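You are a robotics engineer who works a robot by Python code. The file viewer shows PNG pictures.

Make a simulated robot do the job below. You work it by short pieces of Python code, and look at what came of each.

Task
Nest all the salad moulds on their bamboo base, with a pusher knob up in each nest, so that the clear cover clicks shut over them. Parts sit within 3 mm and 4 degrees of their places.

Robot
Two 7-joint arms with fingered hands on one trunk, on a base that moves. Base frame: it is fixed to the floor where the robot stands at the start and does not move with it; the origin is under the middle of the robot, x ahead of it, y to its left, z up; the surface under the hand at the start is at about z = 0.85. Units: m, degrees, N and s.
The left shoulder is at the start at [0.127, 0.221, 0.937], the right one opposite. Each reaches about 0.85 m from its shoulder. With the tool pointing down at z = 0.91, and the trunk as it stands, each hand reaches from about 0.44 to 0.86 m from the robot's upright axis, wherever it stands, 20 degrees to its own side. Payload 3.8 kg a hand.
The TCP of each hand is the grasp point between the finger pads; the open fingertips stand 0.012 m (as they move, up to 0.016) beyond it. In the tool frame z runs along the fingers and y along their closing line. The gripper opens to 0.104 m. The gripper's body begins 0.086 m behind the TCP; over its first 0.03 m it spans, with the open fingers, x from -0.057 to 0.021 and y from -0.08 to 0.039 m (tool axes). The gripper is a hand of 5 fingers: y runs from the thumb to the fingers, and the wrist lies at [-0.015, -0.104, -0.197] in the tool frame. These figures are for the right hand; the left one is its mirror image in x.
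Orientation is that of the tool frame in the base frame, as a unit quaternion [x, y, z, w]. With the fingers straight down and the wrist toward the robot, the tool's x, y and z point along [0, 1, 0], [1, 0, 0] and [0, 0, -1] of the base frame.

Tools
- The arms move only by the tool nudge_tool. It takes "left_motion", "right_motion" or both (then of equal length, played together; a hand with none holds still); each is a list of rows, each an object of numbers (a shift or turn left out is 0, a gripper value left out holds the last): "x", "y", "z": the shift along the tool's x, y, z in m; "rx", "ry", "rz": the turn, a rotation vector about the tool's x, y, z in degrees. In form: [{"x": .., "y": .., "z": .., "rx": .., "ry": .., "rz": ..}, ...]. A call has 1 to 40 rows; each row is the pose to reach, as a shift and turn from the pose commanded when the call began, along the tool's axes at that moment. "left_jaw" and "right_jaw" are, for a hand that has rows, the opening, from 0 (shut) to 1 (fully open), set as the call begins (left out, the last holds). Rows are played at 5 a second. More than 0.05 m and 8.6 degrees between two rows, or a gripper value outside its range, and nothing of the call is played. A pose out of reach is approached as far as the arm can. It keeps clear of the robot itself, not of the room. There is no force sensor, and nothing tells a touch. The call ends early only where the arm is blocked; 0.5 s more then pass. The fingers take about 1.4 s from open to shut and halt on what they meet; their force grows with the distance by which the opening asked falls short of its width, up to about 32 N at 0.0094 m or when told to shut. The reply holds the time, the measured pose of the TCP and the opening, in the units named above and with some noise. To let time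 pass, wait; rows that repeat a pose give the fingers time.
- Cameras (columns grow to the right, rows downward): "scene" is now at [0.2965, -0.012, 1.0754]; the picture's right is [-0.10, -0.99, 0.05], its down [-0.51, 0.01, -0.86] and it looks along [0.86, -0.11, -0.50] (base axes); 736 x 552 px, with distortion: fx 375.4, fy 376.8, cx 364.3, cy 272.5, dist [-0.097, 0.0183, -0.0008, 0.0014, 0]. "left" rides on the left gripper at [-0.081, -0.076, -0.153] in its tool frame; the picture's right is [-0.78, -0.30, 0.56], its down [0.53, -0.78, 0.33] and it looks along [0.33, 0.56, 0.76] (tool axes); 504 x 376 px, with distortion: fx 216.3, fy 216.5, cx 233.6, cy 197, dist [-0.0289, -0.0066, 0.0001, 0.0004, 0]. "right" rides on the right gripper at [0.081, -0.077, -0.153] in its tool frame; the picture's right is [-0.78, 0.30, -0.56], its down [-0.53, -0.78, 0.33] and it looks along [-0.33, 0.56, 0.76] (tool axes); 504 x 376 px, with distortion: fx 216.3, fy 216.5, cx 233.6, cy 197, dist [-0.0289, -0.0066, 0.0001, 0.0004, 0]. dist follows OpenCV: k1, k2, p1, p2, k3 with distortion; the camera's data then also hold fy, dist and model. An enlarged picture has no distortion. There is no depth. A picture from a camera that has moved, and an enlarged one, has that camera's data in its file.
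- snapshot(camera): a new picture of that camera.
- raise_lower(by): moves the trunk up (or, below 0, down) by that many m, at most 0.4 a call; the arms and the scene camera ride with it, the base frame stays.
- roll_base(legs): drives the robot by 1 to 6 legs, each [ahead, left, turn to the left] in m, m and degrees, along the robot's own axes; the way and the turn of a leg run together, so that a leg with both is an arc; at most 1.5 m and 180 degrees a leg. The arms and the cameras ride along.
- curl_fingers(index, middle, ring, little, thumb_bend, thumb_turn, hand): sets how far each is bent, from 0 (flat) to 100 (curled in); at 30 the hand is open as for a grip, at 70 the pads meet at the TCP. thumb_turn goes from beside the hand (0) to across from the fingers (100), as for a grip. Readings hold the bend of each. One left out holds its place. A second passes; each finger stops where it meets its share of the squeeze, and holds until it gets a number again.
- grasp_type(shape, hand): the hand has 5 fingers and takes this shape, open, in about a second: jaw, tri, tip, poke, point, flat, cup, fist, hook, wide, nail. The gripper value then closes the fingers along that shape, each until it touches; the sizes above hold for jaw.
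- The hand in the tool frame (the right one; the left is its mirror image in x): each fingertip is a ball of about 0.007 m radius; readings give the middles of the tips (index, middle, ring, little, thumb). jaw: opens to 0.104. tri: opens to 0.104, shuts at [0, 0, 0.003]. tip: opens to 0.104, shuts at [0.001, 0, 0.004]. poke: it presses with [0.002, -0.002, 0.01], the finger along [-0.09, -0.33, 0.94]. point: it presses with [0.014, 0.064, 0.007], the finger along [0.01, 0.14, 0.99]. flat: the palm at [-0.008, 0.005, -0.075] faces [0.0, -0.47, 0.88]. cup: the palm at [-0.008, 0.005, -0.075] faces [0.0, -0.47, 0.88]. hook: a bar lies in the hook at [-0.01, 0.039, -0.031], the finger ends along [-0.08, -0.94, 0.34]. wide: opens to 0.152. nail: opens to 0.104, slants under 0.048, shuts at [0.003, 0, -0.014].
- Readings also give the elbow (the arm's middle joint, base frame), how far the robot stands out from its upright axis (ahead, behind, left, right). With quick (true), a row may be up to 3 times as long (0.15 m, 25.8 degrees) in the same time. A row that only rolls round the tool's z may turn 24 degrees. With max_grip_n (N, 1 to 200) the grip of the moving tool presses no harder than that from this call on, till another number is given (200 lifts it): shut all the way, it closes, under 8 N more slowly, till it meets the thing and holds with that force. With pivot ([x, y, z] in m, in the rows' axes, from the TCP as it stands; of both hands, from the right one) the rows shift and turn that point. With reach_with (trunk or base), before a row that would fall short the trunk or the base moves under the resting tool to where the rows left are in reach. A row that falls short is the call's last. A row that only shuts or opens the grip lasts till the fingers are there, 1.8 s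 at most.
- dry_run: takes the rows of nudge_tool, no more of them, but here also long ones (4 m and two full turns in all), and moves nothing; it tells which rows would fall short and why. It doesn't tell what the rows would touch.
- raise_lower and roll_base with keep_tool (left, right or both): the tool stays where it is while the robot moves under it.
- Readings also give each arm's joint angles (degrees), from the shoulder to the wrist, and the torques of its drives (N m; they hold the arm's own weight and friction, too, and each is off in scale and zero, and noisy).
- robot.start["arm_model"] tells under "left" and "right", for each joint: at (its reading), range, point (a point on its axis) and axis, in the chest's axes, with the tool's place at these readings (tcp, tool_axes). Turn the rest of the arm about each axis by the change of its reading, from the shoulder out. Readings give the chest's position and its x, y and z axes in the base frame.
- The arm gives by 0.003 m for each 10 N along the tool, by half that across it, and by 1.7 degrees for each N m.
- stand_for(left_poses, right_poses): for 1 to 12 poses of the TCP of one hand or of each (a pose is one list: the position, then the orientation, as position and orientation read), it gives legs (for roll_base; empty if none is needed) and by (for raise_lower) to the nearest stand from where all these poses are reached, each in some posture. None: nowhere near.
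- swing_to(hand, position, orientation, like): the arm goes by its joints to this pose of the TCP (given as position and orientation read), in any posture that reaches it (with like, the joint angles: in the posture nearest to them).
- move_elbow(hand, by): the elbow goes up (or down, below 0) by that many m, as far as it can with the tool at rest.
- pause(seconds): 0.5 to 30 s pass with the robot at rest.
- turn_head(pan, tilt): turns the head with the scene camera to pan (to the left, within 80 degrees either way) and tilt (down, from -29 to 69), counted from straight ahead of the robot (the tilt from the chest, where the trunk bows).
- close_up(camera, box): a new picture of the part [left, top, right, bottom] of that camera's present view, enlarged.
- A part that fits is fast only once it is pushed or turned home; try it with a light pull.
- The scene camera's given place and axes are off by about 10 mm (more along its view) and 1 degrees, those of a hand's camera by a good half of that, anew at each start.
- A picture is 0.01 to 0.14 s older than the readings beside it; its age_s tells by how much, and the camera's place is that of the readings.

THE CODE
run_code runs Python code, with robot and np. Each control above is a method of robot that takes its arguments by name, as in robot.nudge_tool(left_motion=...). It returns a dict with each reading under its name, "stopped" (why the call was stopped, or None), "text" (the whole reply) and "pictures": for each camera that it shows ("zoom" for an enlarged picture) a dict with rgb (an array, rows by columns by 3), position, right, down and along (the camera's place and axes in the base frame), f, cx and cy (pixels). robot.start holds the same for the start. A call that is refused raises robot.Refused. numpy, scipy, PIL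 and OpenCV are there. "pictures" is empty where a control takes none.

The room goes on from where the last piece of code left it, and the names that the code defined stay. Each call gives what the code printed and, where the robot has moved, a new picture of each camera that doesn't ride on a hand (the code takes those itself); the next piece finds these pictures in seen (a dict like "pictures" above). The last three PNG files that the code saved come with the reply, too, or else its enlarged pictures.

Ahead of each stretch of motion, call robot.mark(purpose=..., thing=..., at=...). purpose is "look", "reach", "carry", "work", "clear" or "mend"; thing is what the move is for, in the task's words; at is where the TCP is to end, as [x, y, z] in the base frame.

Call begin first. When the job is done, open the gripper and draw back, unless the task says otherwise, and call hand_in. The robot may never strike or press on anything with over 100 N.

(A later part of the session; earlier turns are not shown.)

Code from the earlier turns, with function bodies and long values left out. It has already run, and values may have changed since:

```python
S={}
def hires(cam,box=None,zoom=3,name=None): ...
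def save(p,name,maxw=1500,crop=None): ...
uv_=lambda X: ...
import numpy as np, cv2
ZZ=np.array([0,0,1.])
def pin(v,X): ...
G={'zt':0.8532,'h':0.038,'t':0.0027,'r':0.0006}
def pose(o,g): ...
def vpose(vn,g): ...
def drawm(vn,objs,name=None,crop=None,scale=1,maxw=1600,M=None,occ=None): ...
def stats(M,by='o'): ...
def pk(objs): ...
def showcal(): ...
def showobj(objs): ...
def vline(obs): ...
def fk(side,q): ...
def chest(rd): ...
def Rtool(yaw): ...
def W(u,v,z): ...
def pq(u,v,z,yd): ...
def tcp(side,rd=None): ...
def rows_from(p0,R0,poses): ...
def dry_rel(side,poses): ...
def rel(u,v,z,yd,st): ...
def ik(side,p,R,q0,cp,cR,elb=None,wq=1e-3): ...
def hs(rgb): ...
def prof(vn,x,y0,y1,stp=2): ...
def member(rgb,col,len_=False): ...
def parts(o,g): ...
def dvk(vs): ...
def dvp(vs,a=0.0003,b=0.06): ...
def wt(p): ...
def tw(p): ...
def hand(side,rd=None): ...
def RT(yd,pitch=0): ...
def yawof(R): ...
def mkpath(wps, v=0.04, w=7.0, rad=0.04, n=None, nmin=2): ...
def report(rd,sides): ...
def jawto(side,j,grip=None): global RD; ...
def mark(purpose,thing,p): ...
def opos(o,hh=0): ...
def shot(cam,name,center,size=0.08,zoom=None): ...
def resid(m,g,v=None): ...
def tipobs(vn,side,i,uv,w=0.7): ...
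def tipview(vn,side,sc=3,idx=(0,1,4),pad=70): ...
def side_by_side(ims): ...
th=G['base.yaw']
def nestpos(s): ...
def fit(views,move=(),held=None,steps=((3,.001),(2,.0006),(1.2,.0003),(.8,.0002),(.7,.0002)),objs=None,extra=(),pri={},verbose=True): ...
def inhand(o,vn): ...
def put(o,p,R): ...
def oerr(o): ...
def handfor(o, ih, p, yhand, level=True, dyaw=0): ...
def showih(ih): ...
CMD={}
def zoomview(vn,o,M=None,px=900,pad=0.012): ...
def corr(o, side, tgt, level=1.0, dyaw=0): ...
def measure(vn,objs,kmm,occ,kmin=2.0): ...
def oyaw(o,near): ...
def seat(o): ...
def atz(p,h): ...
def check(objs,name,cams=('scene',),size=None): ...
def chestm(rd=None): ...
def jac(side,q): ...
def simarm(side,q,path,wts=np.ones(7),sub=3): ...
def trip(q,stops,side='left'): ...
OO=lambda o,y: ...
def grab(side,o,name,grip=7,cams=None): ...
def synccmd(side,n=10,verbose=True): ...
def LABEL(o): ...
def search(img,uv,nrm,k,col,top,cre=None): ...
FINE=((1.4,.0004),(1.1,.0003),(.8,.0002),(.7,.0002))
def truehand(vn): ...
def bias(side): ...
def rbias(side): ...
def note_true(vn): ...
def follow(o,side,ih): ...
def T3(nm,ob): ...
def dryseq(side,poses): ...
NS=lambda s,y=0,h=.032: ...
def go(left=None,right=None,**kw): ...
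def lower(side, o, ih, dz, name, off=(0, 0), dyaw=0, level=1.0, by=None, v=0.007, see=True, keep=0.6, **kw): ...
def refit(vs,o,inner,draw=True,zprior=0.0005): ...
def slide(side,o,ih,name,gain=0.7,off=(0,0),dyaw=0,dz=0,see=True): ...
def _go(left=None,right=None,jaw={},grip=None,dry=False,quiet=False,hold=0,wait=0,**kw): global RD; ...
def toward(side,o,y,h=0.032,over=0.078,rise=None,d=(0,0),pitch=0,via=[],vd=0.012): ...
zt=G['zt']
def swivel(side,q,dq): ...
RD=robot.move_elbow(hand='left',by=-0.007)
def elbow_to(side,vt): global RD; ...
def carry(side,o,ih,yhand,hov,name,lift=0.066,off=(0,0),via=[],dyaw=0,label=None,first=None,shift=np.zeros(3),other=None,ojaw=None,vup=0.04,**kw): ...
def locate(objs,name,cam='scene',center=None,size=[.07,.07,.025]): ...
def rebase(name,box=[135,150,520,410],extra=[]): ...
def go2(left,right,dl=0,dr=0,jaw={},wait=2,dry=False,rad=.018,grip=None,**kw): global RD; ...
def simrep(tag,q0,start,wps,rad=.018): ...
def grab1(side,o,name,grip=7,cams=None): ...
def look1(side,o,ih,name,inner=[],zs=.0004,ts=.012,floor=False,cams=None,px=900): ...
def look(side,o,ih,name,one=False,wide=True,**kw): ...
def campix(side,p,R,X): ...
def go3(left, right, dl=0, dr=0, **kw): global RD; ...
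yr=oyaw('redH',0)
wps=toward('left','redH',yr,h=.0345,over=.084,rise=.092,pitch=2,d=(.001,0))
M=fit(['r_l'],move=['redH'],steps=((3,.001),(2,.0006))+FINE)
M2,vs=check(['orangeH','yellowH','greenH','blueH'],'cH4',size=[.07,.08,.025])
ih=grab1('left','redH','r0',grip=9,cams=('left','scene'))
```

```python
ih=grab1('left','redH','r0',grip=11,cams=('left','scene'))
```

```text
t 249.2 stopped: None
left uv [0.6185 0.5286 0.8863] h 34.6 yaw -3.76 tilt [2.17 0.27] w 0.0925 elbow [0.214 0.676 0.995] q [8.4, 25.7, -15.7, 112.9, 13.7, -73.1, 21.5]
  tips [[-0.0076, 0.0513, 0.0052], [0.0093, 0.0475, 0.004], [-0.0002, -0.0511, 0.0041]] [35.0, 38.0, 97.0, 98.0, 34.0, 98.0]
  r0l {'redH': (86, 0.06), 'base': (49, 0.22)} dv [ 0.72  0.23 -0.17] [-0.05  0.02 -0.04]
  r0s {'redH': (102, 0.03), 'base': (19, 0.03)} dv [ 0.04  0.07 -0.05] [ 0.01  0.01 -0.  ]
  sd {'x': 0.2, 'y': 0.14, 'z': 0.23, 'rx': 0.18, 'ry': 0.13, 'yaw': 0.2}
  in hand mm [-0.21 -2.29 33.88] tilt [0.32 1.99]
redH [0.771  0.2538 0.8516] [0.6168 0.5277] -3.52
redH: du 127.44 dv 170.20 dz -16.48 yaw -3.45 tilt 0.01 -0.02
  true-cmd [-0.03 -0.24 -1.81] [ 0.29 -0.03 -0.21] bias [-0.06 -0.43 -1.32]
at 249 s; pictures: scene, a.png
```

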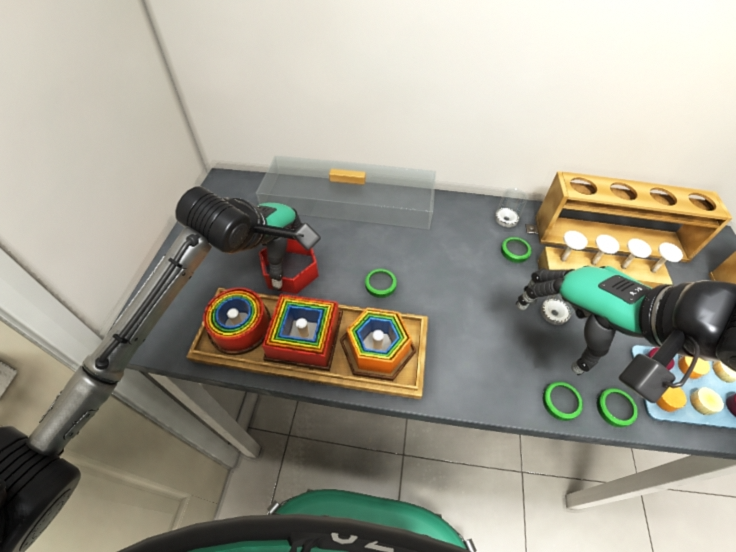

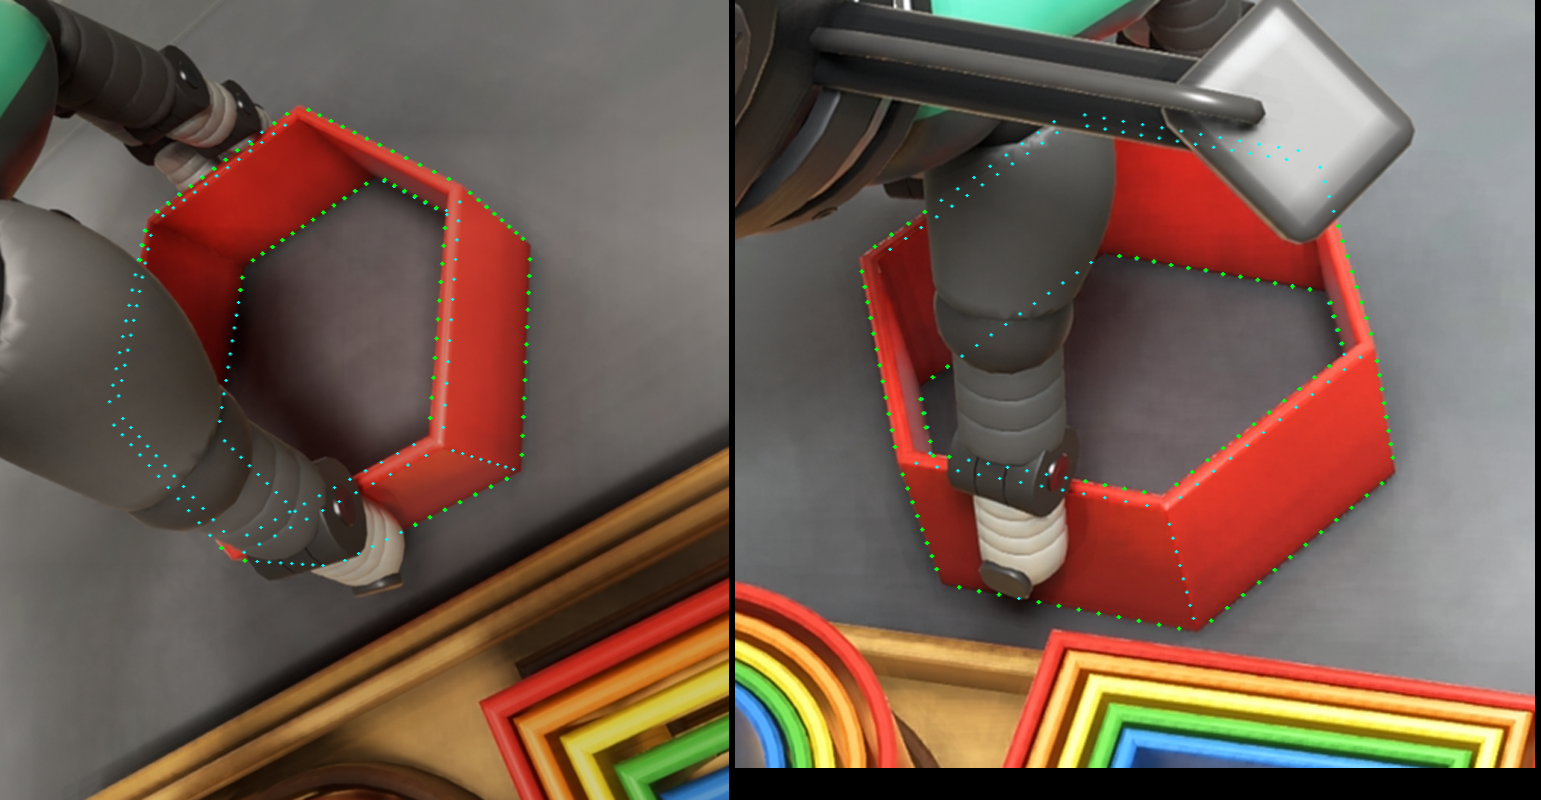

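```python
ih=carry('left','redH',ih,RT(0,2),.047,'r1',lift=.073,off=(.0005,-.0005),vup=.022,one=True,inner=['orangeH'],cams=('left','right'),px=750,zs=.001,ts=.02)
print(RD['left_fingertips'])
```

```text
t 252.4 stopped: None
left uv [0.4915 0.3579 0.9498] h 98.1 yaw -0.51 tilt [2.19 0.18] w 0.0923 elbow [0.216 0.6   0.973] q [9.6, 13.0, -44.6, 131.4, -14.2, -99.7, 42.3]
  rows 14 meas-cmd mm [ 0.5   0.4  -0.54] deg [-0.08 -0.21 -0.28] tq [6.37, -2.23, 2.15, 6.39, -0.49, 0.79, 0.07]
pred redH: du 0.50 dv -0.50 dz 47.00 yaw -0.00 tilt 0.00 0.00
by hand redH: du 0.89 dv -1.06 dz 47.22 yaw -0.12 tilt -0.04 0.03
  r1l {'redH': (94, 0.08), 'orangeH': (56, 0.08), 'base': (236, 0.13)} dv [-0.5   0.77  0.89] [ 0.04  0.09 -0.09]
  r1r {'redH': (103, 0.12), 'orangeH': (65, 0.21), 'base': (200, 0.04)} dv [-0.34  0.08  0.43] [ 0.03 -0.04  0.04]
  sd {'x': 0.17, 'y': 0.12, 'z': 0.19, 'rx': 0.17, 'ry': 0.13, 'yaw': 0.22}
  in hand mm [ 0.22 -2.72 34.47] tilt [-0.04  2.23]
  true-cmd [ 0.5  -0.74 -1.68] [-0.09 -0.06 -0.26] bias [ 0.05 -0.49 -1.58]
SEEN redH: du 0.69 dv -0.45 dz 46.02 yaw -0.33 tilt 0.18 -0.23
orangeH: du 0.91 dv -0.73 dz 0.00 yaw -0.18 tilt 0.00 0.00
[[-0.0094, 0.0499, 0.0053], [0.0093, 0.0475, 0.004], [0.0248, -0.0045, -0.0651], [0.0369, -0.0058, -0.0697], [0.0001, -0.0518, 0.0045]]
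at 252 s; pictures: scene, a.png
```

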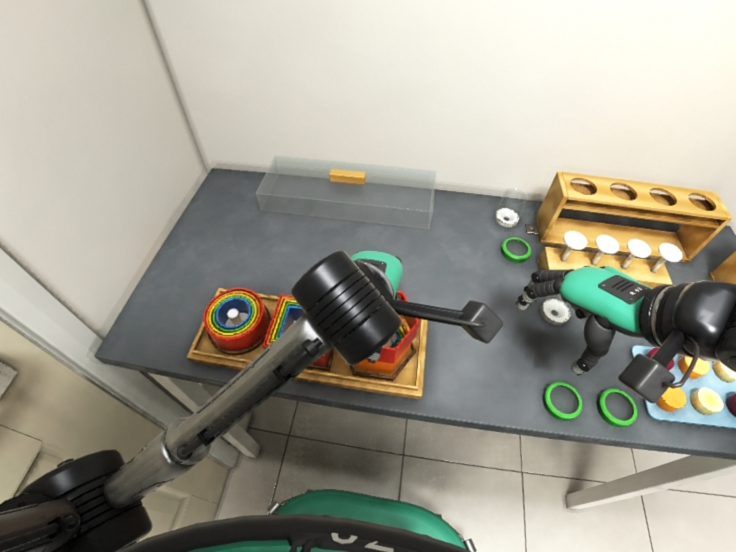

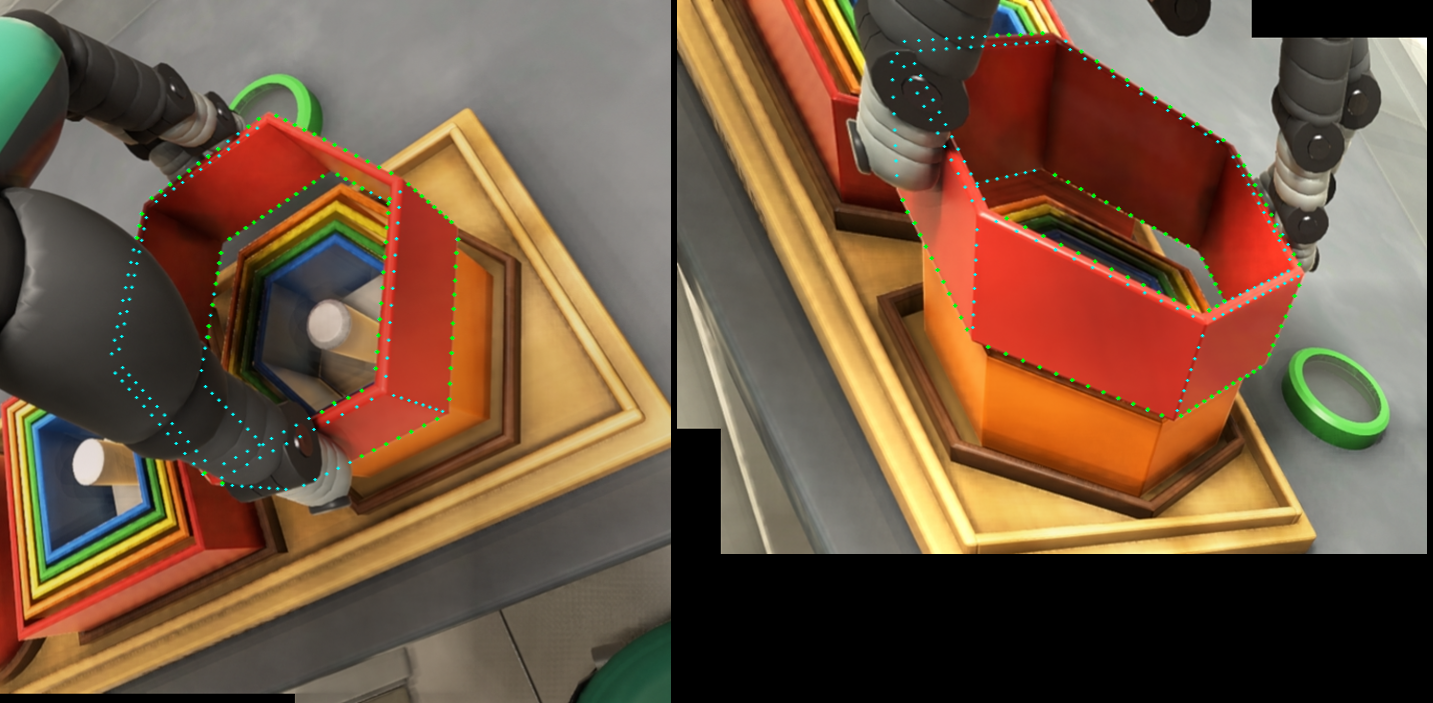

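```python
mark('carry',LABEL('redH'),CMD['left'][0]-ZZ*.046)
ih=lower('left','redH',ih,.0105,'r2',off=(.0006,-.0006),by=.042,keep=1.0,level=.6,v=.008,one=True,inner=['orangeH'],cams=('left','right'),px=750,zs=.001,ts=.02)
```

```text
t 254.2 stopped: None
left uv [0.4893 0.3573 0.9137] h 62.0 yaw -0.09 tilt [2.19 0.18] w 0.0924 elbow [0.198 0.612 0.972] q [6.2, 15.1, -45.5, 128.2, -15.9, -93.4, 45.3]
  rows 7 meas-cmd mm [-1.49 -0.1  -1.12] deg [ 0.05 -0.1  -0.2 ] tq [6.12, -3.0, 1.43, 6.47, -0.67, 0.78, 0.1]
pred redH: du 0.11 dv -0.29 dz 10.60 yaw 0.17 tilt 0.12 -0.20
by hand redH: du -1.21 dv -0.42 dz 9.83 yaw 0.25 tilt 0.17 -0.32
  r2l {'redH': (70, 0.07), 'orangeH': (32, 0.25), 'base': (166, 0.15)} dv [-1.1  -0.85  0.42] [ 0.06 -0.07 -0.1 ]
  r2r {'redH': (89, 0.11), 'orangeH': (30, 0.3), 'base': (179, 0.1)} dv [-0.49 -0.2   0.61] [-0.04 -0.03  0.01]
  sd {'x': 0.19, 'y': 0.15, 'z': 0.21, 'rx': 0.22, 'ry': 0.16, 'yaw': 0.23}
  in hand mm [ 0.08 -2.89 34.81] tilt [0.05 2.2 ]
  true-cmd [-1.04 -0.67 -2.72] [ 0.09  0.06 -0.02] bias [-0.08 -0.41 -1.76]
SEEN redH: du -1.18 dv -0.57 dz 9.11 yaw 0.21 tilt 0.16 -0.18
orangeH: du 0.45 dv -1.09 dz 0.00 yaw 0.58 tilt 0.00 0.00
at 254 s; pictures: scene, a.png
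```

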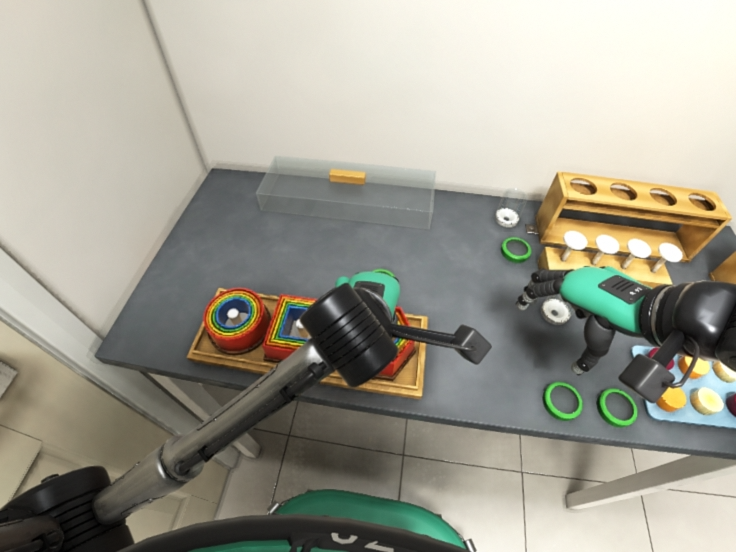

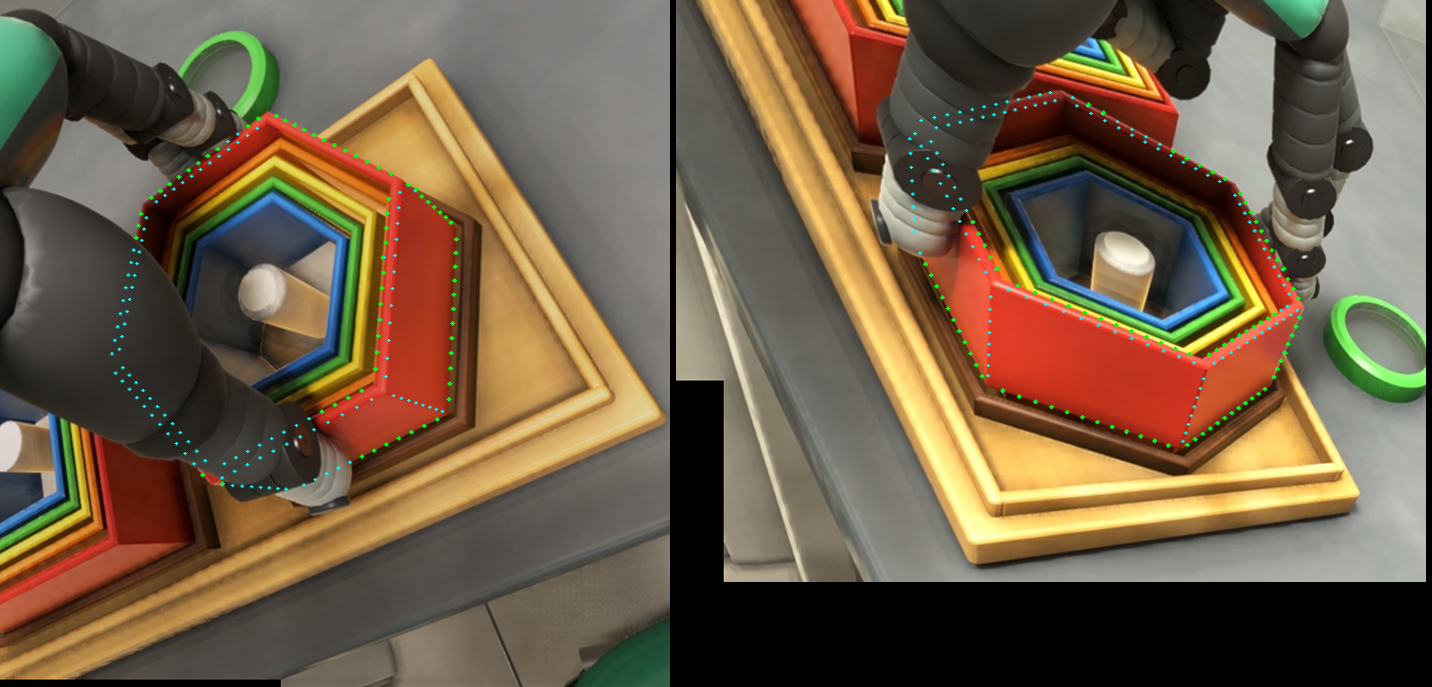

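```python
ih=lower('left','redH',ih,-.0002,'r3',off=(0,0),by=.0088,keep=.65,level=0,v=.003,one=True,inner=['orangeH','yellowH'],cams=('left','right'),px=750,zs=.002,ts=.03)
```

```text
t 255.5 stopped: None
left uv [0.4901 0.3598 0.9039] h 52.2 yaw -0.09 tilt [2.19 0.18] w 0.0924 elbow [0.194 0.616 0.97 ] q [5.4, 15.8, -45.2, 127.3, -15.9, -91.5, 45.8]
  rows 5 meas-cmd mm [-1.62  1.89 -1.26] deg [ 0.05 -0.1   0.01] tq [5.46, -1.71, 2.04, 6.5, -0.59, 0.49, 0.03]
pred redH: du 0.65 dv 0.14 dz 0.43 yaw -0.05 tilt 0.13 -0.14
by hand redH: du 0.02 dv 1.01 dz 0.19 yaw 0.17 tilt 0.19 -0.07
  r3l {'yellowH': (48, 0.03), 'redH': (51, 0.04), 'orangeH': (46, 0.04), 'base': (179, 0.14)} dv [ 0.95 -0.74 -0.43] [-0.01  0.1  -0.05]
  r3r {'yellowH': (56, 0.08), 'redH': (59, 0.2), 'orangeH': (46, 0.07), 'base': (176, 0.15)} dv [-0.49 -0.31  0.77] [-0.06 -0.05  0.01]
  sd {'x': 0.29, 'y': 0.18, 'z': 0.26, 'rx': 0.27, 'ry': 0.2, 'yaw': 0.26}
  in hand mm [-0.32 -3.02 34.45] tilt [0.48 2.13]
  true-cmd [-0.52  0.48 -2.43] [-0.01  0.13  0.14] bias [-0.07 -0.3  -1.99]
SEEN redH: du -0.00 dv 0.60 dz 0.11 yaw 0.20 tilt 0.17 0.35
orangeH: du 0.06 dv -0.70 dz 0.00 yaw 0.16 tilt 0.00 0.00
yellowH: du 0.37 dv 0.66 dz 0.00 yaw -0.25 tilt 0.00 0.00
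at 255 s; pictures: scene, a.png
```

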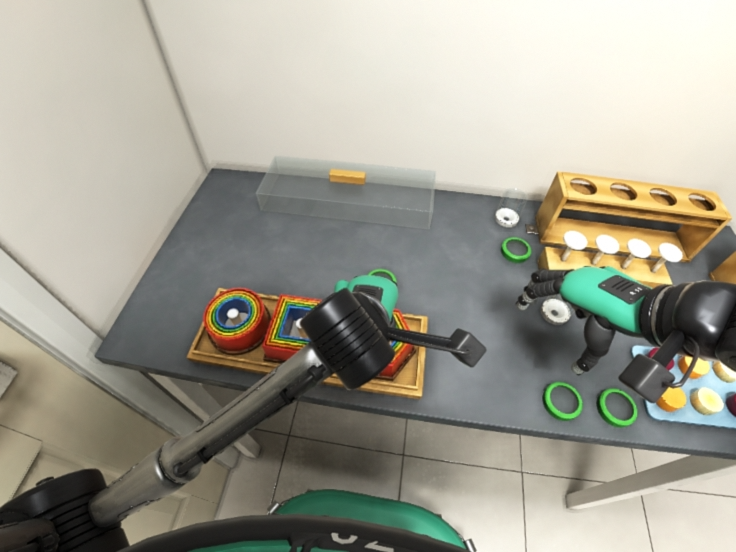

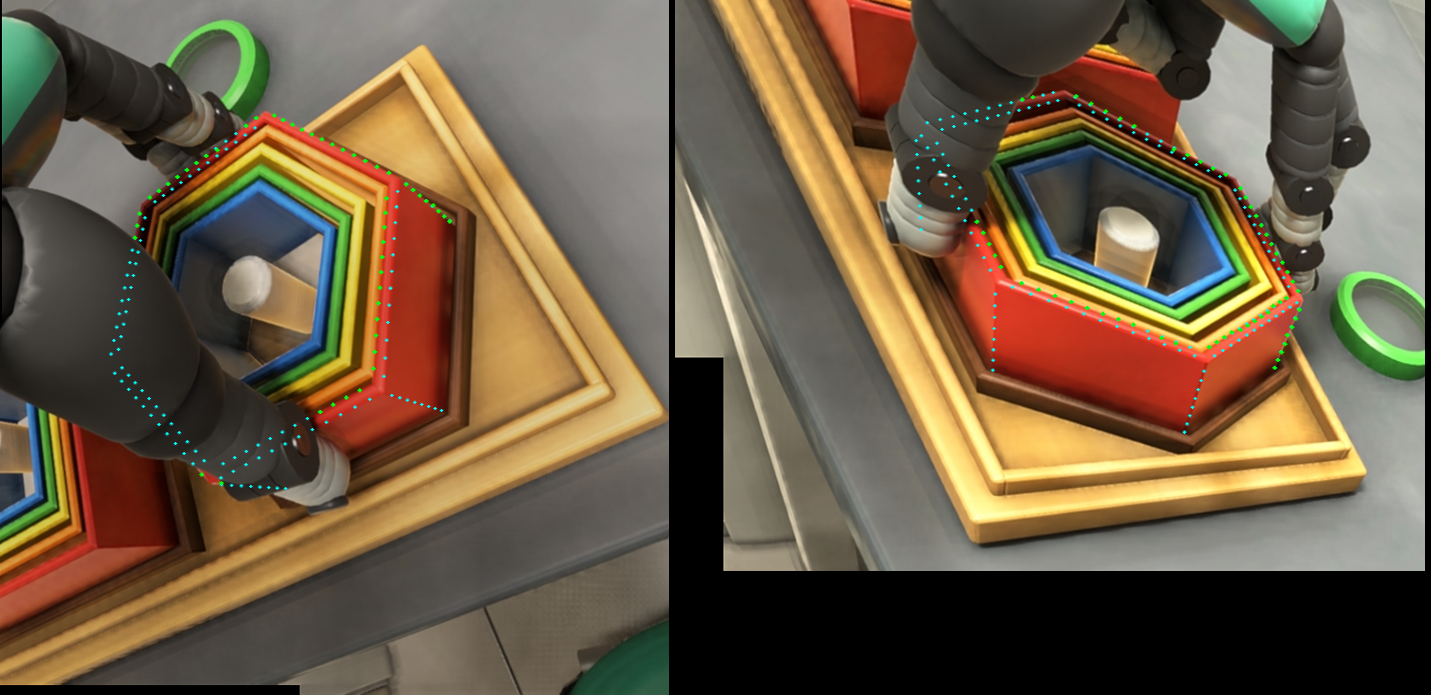

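```python
seat('redH')
a=hires('scene',[248,148,445,235],6,'cv0');a['stand']=1;a['rd']=RD
im=S['cv0']['rgb'];print(im.shape)
e=np.clip((im.astype(float)-90)*2.0,0,255).astype(np.uint8)
save(e,'a',1400);save(drawm('cv0',['cover']),'b',1400)
```

```text
(552, 1179, 3)
at 255 s; pictures: a.png, b.png
```

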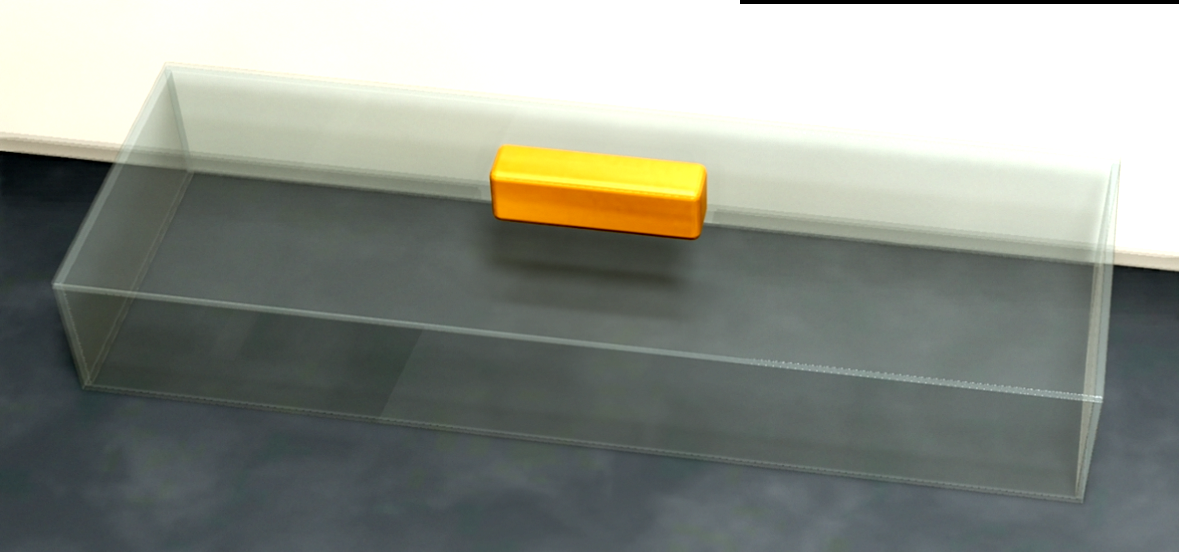

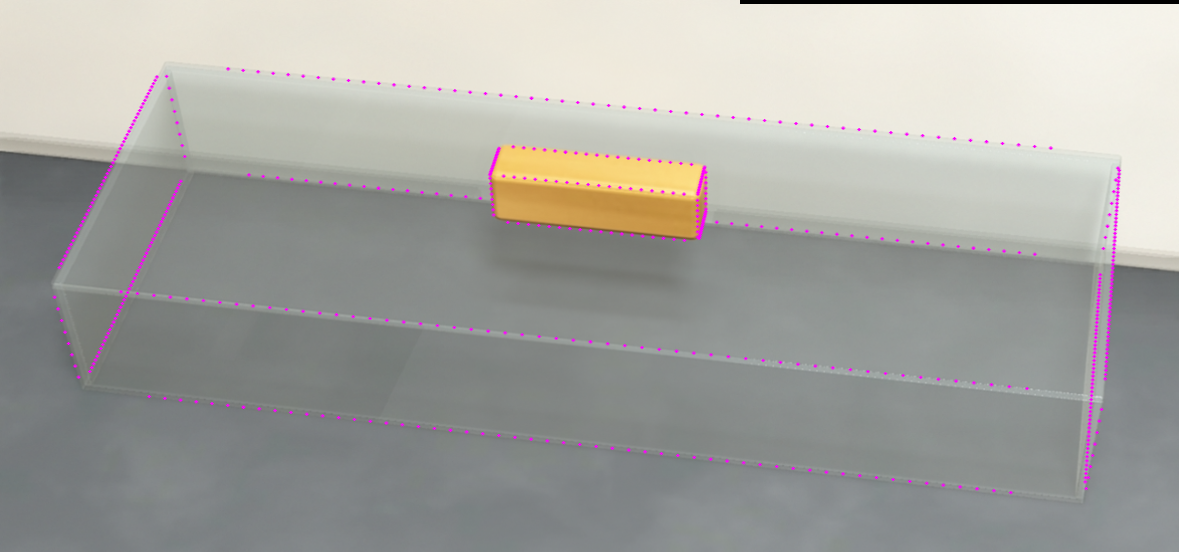

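```python
def bpt(x,y,h):
    R,t=pose('base',G);return t+R@np.array([x,y,h])
def lines(vn,segs,center,half,px=700,gam=1.0):
    v=vpose(vn,G);c=pin(v,np.array([center]))[0][0];f=np.linalg.norm(pin(v,np.array([center+W(0,.001,0)]))[0][0]-c)*1000
    f=max(f,np.linalg.norm(pin(v,np.array([center+W(.001,0,0)]))[0][0]-c)*1000);r=half*f;sc=px/(2*r)
    A=np.array([[sc,0,-(c[0]-r)*sc],[0,sc,-(c[1]-r)*sc]]);im=cv2.warpAffine(S[vn]['rgb'],A,(px,px),flags=cv2.INTER_CUBIC)
    if gam!=1: 
        lo,hi=np.percentile(im[im.sum(2)>10],[1,99]);im=np.clip((im.astype(float)-lo)/(hi-lo)*255,0,255).astype(np.uint8)
    for a,b,col in segs:
        n=max(2,int(np.linalg.norm(b-a)/.003));uv=pin(v,np.linspace(a,b,n))[0]@A[:,:2].T+A[:,2]
        for q in uv:
            if -10<q[0]<px+10 and -10<q[1]<px+10: cv2.circle(im,(int(q[0]*16),int(q[1]*16)),20,col,-1,cv2.LINE_AA,4)
    return im
def rect(fn,a,b,h,col):
    P=[fn(a,b,h),fn(a,-b,h),fn(-a,-b,h),fn(-a,b,h)];return [(P[i],P[(i+1)%4],col) for i in range(4)]
def lipsegs(): return rect(bpt,G['lW'],G['lL'],G['bH'],(255,0,255))+rect(bpt,G['lW'],G['lL'],G['bH']+G['lH'],(0,0,255))+rect(bpt,G['lW']-G['lt'],G['lL']-G['lt'],G['bH'],(0,160,0))+rect(bpt,G['bW'],G['bL'],G['bH'],(255,0,0))
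shot('scene','bs0',nestpos('R')+ZZ*.0,[.075,.09,.03]);fit(['bs0'],objs=['base'],steps=((2,.0006),)+FINE)
ims=[lines('r3r',lipsegs(),bpt(-.05,-.16,.018),.022,520),lines('r3r',lipsegs(),bpt(.05,-.16,.018),.022,520),lines('r3l',lipsegs(),bpt(-.05,-.16,.018),.022,520)]
ims2=[lines('r3l',lipsegs(),bpt(.05,-.16,.018),.022,520),lines('bs0',lipsegs(),bpt(-.05,.16,.018),.022,520),lines('cH4s',lipsegs(),bpt(-.05,-.16,.018),.022,520)]
save(np.vstack([np.hstack(ims),np.hstack(ims2)]),'a',1600)
```

```text
bs0 {'base': (148, 0.04)} dv [-0.13 -0.03  0.24] [0.01 0.03 0.02]
at 255 s; pictures: a.png
```

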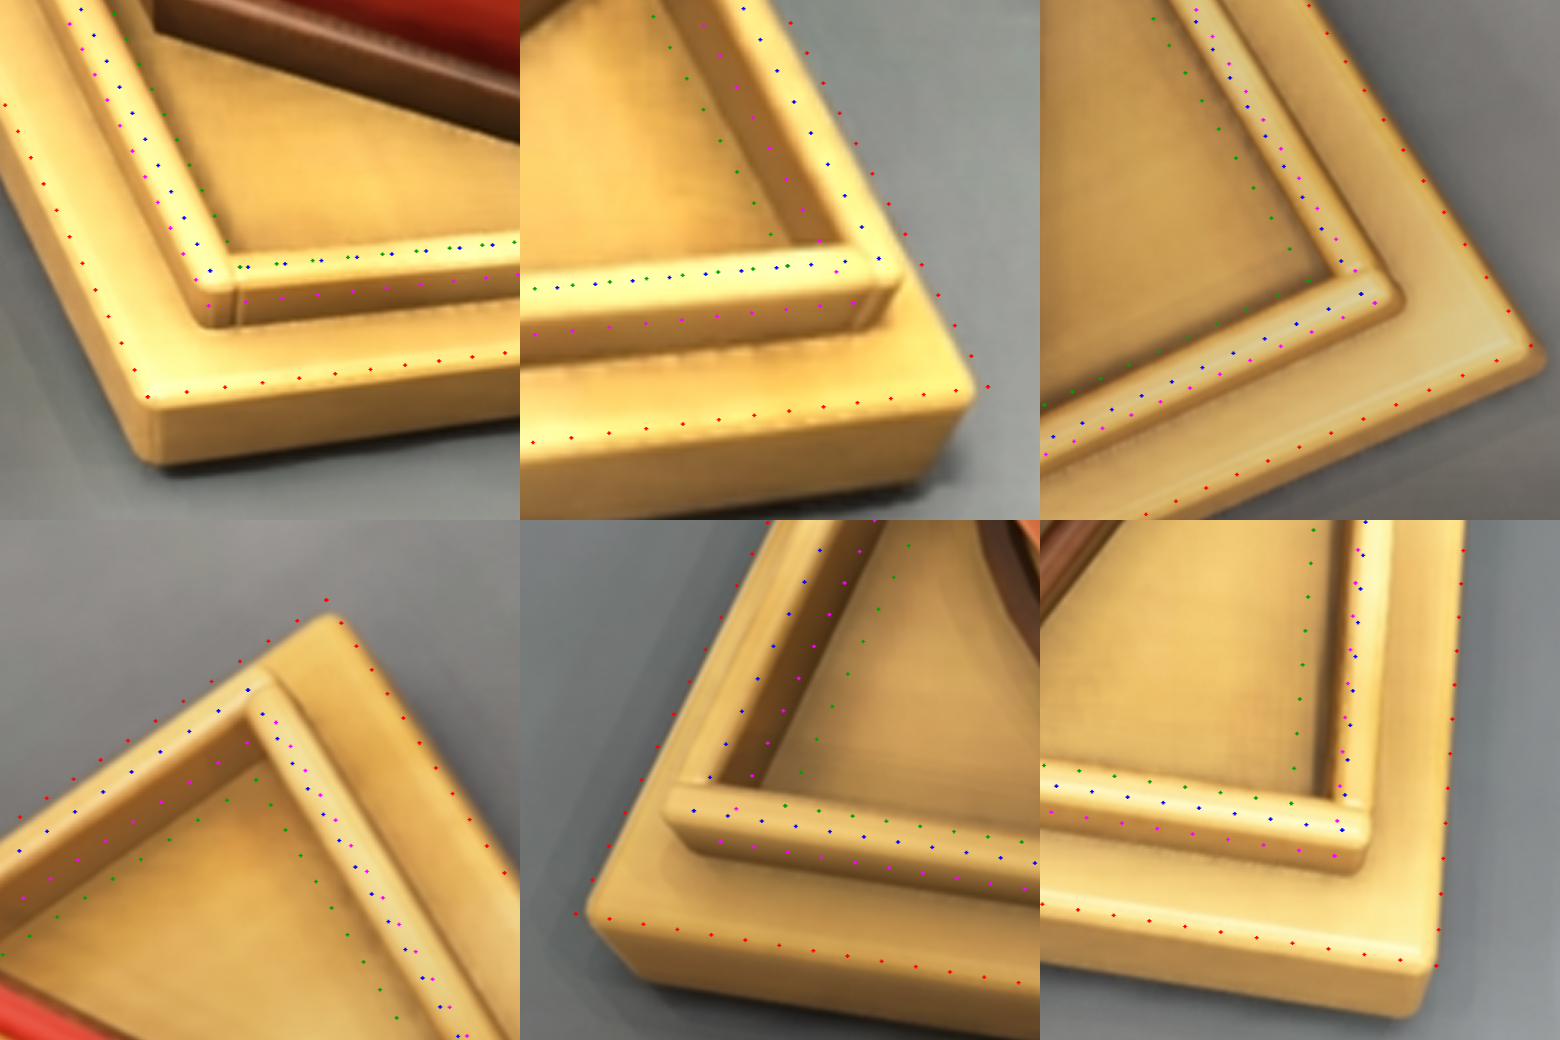

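```python
G['lW']=.0572;G['lL']=.1663;G['lt']=.004;G['lH']=.0065
ims=[lines('r3r',lipsegs(),bpt(-.053,-.163,.018),.015,520),lines('r3r',lipsegs(),bpt(.053,-.163,.018),.015,520),lines('r3l',lipsegs(),bpt(-.053,-.163,.018),.015,520)]
ims2=[lines('r3l',lipsegs(),bpt(.053,-.163,.018),.015,520),lines('bs0',lipsegs(),bpt(-.053,.163,.018),.015,520),lines('cH4s',lipsegs(),bpt(-.053,-.163,.018),.015,520)]
save(np.vstack([np.hstack(ims),np.hstack(ims2)]),'a',1600)
def cpt(x,y,h):
    R,t=pose('cover',G);return t+R@np.array([x,y,h])
G['ct']=.0025
def covsegs(inner=True):
    s=rect(cpt,G['cW'],G['cL'],0,(255,0,255))+rect(cpt,G['cW'],G['cL'],G['cH'],(255,0,0))
    if inner: s+=rect(cpt,G['cW']-G['ct'],G['cL']-G['ct'],0,(0,200,0))
    return s
shot('left','cvl',cpt(-.06,-.1,.02),[.05,.1,.03],zoom=6);shot('right','cvr',cpt(-.06,-.15,.02),[.05,.06,.03],zoom=6)
ims=[lines('cv0',covsegs(),cpt(-.06,.165,.02),.03,520,gam=2),lines('cv0',covsegs(),cpt(-.06,-.165,.02),.03,520,gam=2),lines('cvr',covsegs(),cpt(-.06,-.165,.02),.035,520,gam=2)]
ims2=[lines('cv0',[],cpt(-.06,.165,.02),.03,520,gam=2),lines('cv0',[],cpt(-.06,-.165,.02),.03,520,gam=2),lines('cvr',[],cpt(-.06,-.165,.02),.035,520,gam=2)]
save(np.vstack([np.hstack(ims),np.hstack(ims2)]),'b',1600)
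```

```text
at 255 s; pictures: a.png, b.png
```

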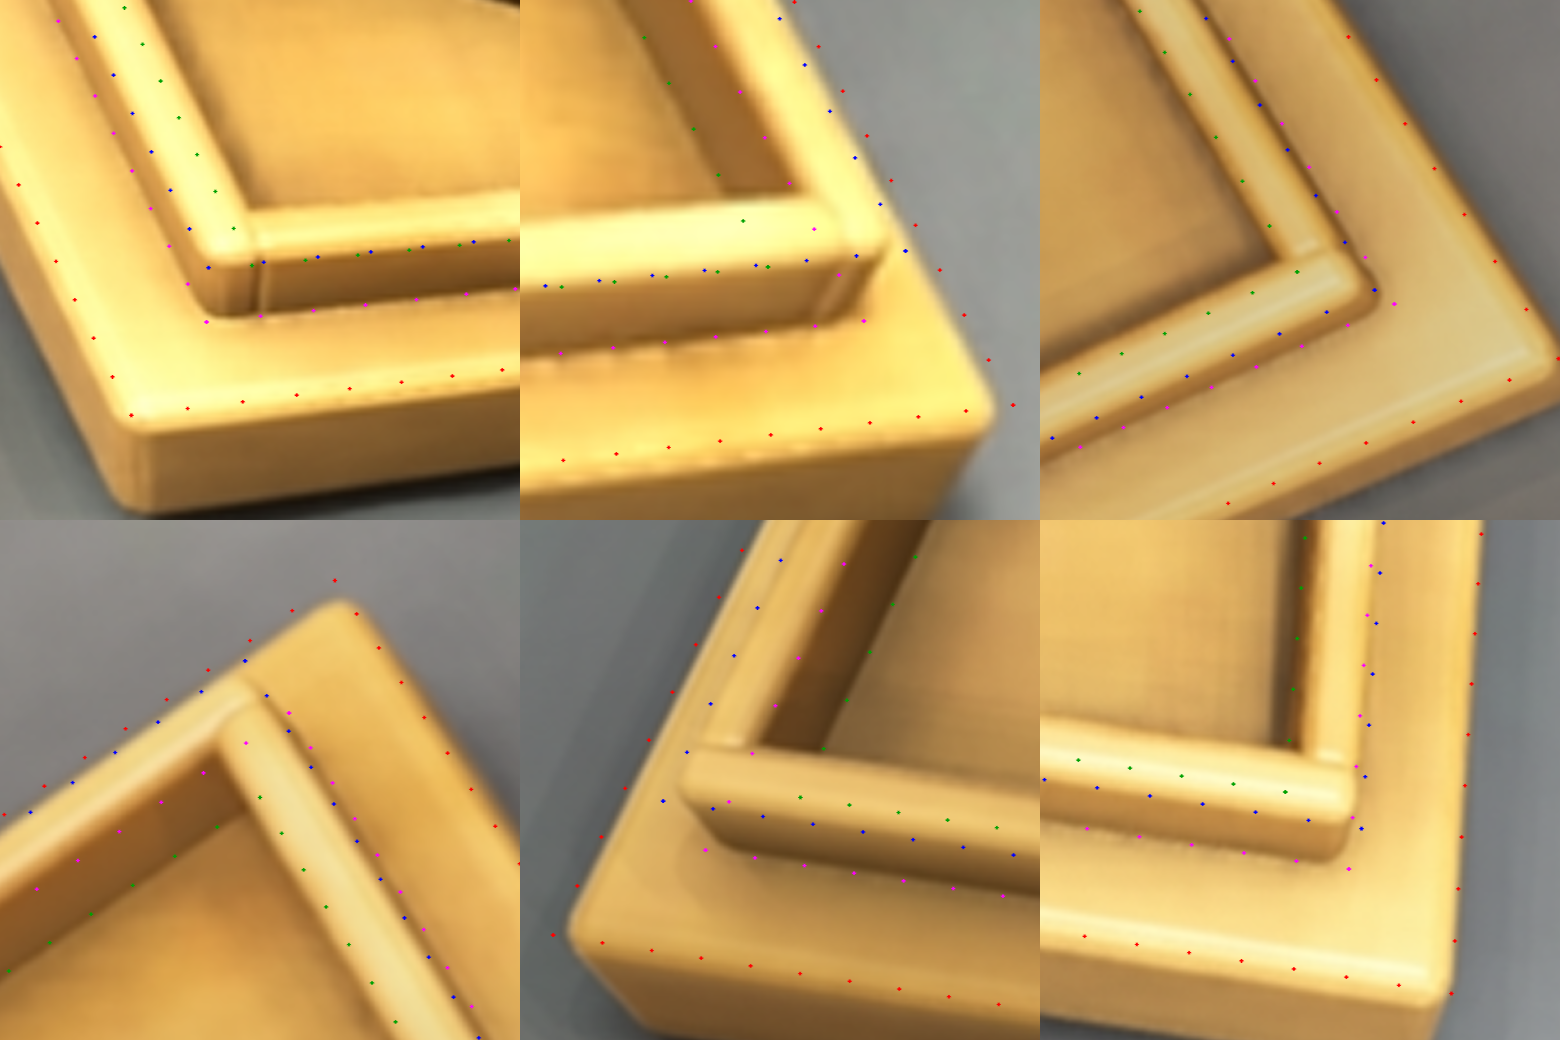

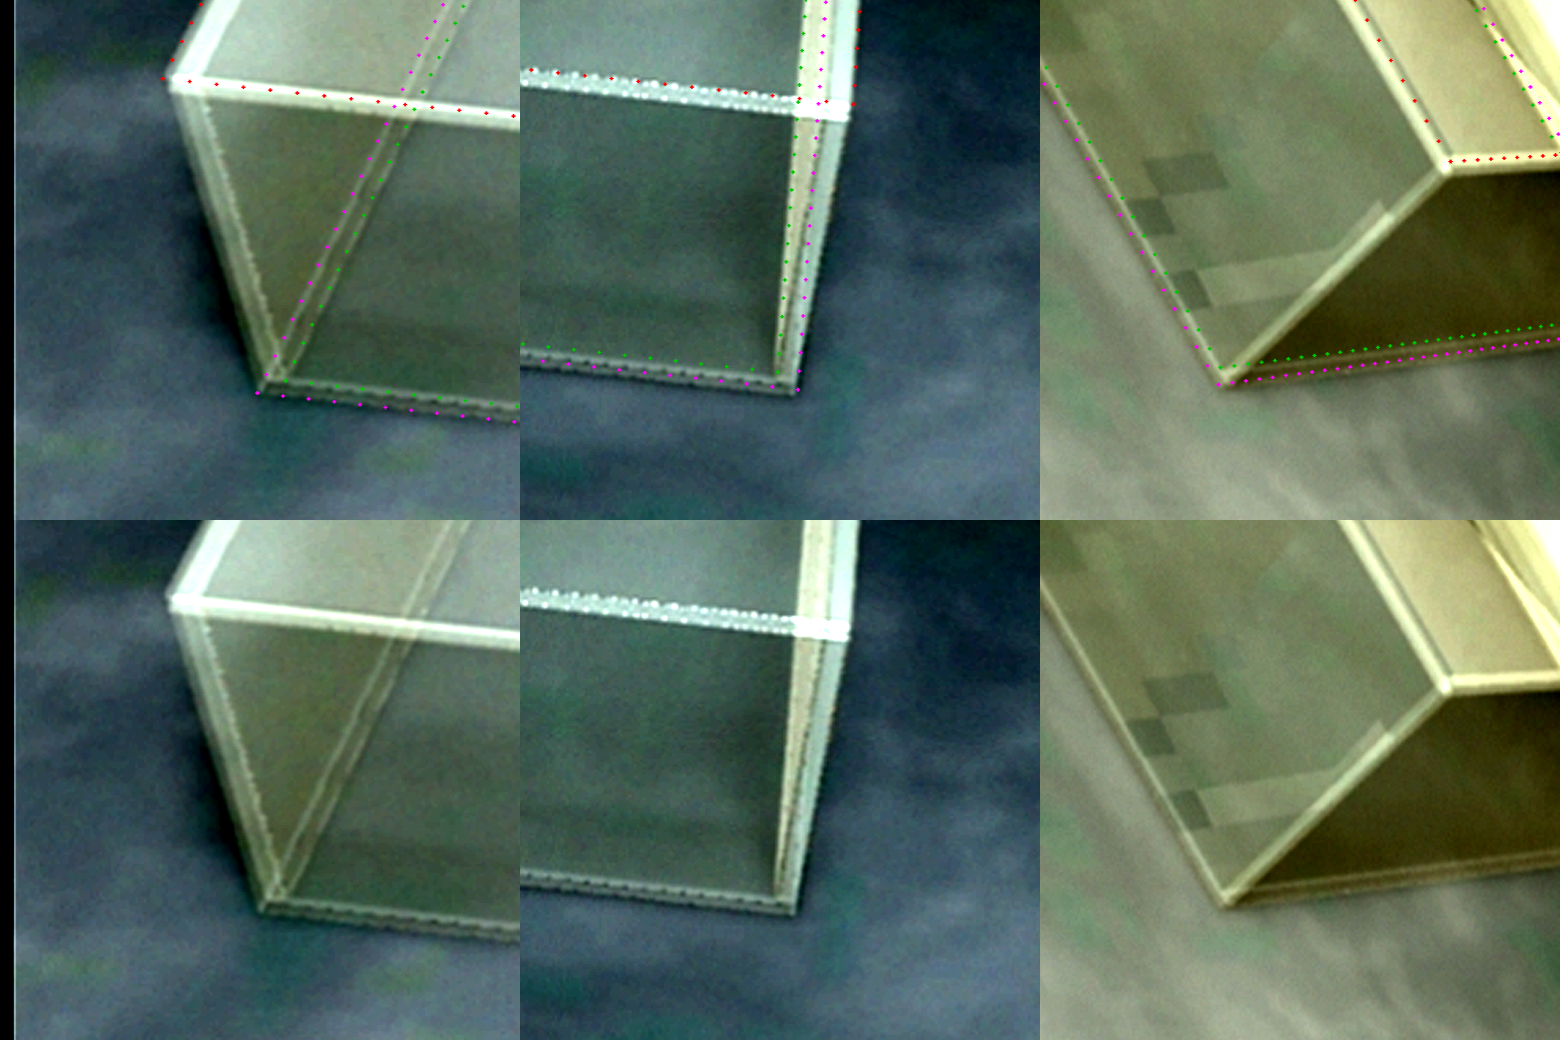

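```python
G['lW']=.0570;G['lL']=.1660;G['lH']=.0062
cc=pose('cover',G)[1];cy=np.degrees(G['cover.yaw']-th);bc=pose('base',G)[1];print(uv_(cc),cy,uv_(bc),np.degrees(G['base.yaw']-th))
p0,R0=CMD['left']
for pit in (0,3,6):
    pm=W(.62,.40,zt+.10);pg=cc+ZZ*.0605
    w1=[(atz(p0,.096),R0,.014),(pm,RT(6,pit)),(atz(pg,.098),RT(0,pit)),(pg,RT(0,pit))]
    q1=simrep(f'to handle {pit}',RD['left_joint angles'],CMD['left'],w1)
    w2=[(pg+ZZ*.068,RT(0,pit)),(bc+ZZ*(.0605+.068),RT(0,pit)),(bc+ZZ*(.0605+.0164),RT(0,pit))]
    simrep('   carry',q1,w1[-1],w2)
    dryseq('left',[a[:2] for a in w1+w2])
```

```text
[0.8175 0.4627 0.8517] 0.0014557903268690704 [0.4895 0.4604 0.8517] -0.06471203901004288
to handle 0 rows 15 [ 51.7   4.5 -23.3  53.3   9.4 -63.3  18.6] [0.396 0.563 1.087] max [0.197 0.611 0.972] maxJ4 130.5 J6 -98.9
   carry rows 14 [ -3.5  25.2 -25.3 138.8  -1.  -90.7  35.8] [0.157 0.668 0.986] max [0.157 0.668 0.986] maxJ4 141.8 J6 -100.7
left every row is in reach
to handle 3 rows 15 [ 49.2   5.9 -24.4  57.3   8.6 -61.5  20.4] [0.388 0.569 1.077] max [0.197 0.611 0.972] maxJ4 130.5 J6 -98.6
   carry rows 14 [ -5.2  27.2 -26.3 140.   -3.5 -87.2  37.9] [0.149 0.677 0.991] max [0.149 0.677 0.991] maxJ4 143.3 J6 -97.2
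left left hand would fall short: row 6 (row 6: joint 4 at its end (1 is at the shoulder); short by 0.003 m and 0.0 degrees; another posture of the arm reaches the last pose; with reach_with the robot looks for a place from which the rows are in reach)
to handle 6 rows 15 [ 46.9   7.2 -25.6  60.8   7.6 -59.4  22.3] [0.38  0.576 1.068] max [0.197 0.611 0.972] maxJ4 130.5 J6 -98.3
   carry rows 14 [ -7.   29.3 -27.3 140.9  -6.2 -83.7  40.3] [0.142 0.687 0.995] max [0.142 0.687 0.995] maxJ4 144.6 J6 -93.6
left left hand would fall short: row 6 (row 6: joint 4 at its end (1 is at the shoulder); short by 0.011 m and 0.0 degrees; another posture of the arm reaches the last pose; with reach_with the robot looks for a place from which the rows are in reach)
at 255 s; pictures: scene
```

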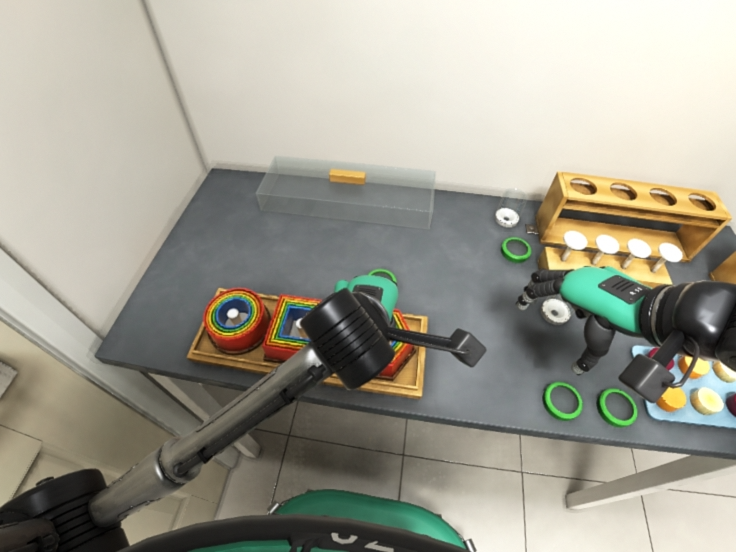

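```python
p0,R0=CMD['left'];pm=W(.63,.405,zt+.10)
mark('clear',LABEL('redH'),pm)
go(left=[(atz(p0,.097),R0,.014),(pm,RT(3,0))],jaw={'left':1.0},wait=2,rad=.018)
shot('left','cv1',cpt(0,0,.03),[.07,.18,.035],zoom=4)
shot('right','cv2',cpt(0,-.08,.03),[.07,.10,.035],zoom=6)
M=fit(['cv0','cv1','cv2'],move=['cover'],objs=['cover'],extra=['cL','cW','cH','hL','hW','hH'],steps=((2,.0006),)+FINE)
print({k:round(G[k]*1000,2) for k in ['cL','cW','cH','hL','hW','hH']},uv_(pose('cover',G)[1]),np.degrees(G['cover.yaw']-th))
def showfit(vn,M,o,segs,gam=True,maxw=1500):
    im=S[vn]['rgb'].copy();v=vpose(vn,G)
    if gam:
        lo,hi=np.percentile(im[im.sum(2)>10],[1,90]);im=np.clip((im.astype(float)-lo)/(hi-lo)*230+10,0,255).astype(np.uint8)
    for a,b,col in segs:
        uv=pin(v,np.linspace(a,b,max(2,int(np.linalg.norm(b-a)/.006))))[0]
        for q in uv:
            if abs(q).max()<1e4: cv2.circle(im,(int(q[0]*16),int(q[1]*16)),18,col,-1,cv2.LINE_AA,4)
    for m in (M or []):
        if m['v']==vn and m['o']==o:
            for q in m['uv']: cv2.circle(im,(int(q[0]*16),int(q[1]*16)),22,(0,255,0),-1,cv2.LINE_AA,4)
    return im
save(showfit('cv1',M,'cover',covsegs(False)),'a',1500);save(showfit('cv0',M,'cover',covsegs(False)),'b',1500)
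```

```text
t 259.7 stopped: None
left uv [0.6304 0.4067 0.9529] h 101.2 yaw 2.80 tilt [0.22 0.13] w 0.1032 elbow [0.297 0.603 1.006] q [26.6, 13.4, -32.7, 109.3, 1.9, -92.4, 37.8]
  rows 10 meas-cmd mm [0.44 1.75 1.21] deg [ 0.13 -0.22 -0.2 ] tq [11.73, -1.86, 3.04, 6.11, -0.56, 0.68, 0.09]
  cv0 {'cover': (320, 0.07)} dv [-0.01 -0.03 -0.04] [ 0.01 -0.02  0.01]
  cv1 {'cover': (189, 0.1)} dv [ 0.11 -0.17 -0.04] [0.03 0.01 0.01]
  cv2 {'cover': (213, 0.17)} dv [-0.19 -0.1   0.01] [ 0.02 -0.03 -0.04]
{'cL': np.float64(170.03), 'cW': np.float64(60.79), 'cH': np.float64(46.0), 'hL': np.float64(34.57), 'hW': np.float64(8.16), 'hH': np.float64(19.68)} [0.8183 0.4629 0.8517] -0.2091816131089477
at 260 s; pictures: scene, a.png, b.png
```

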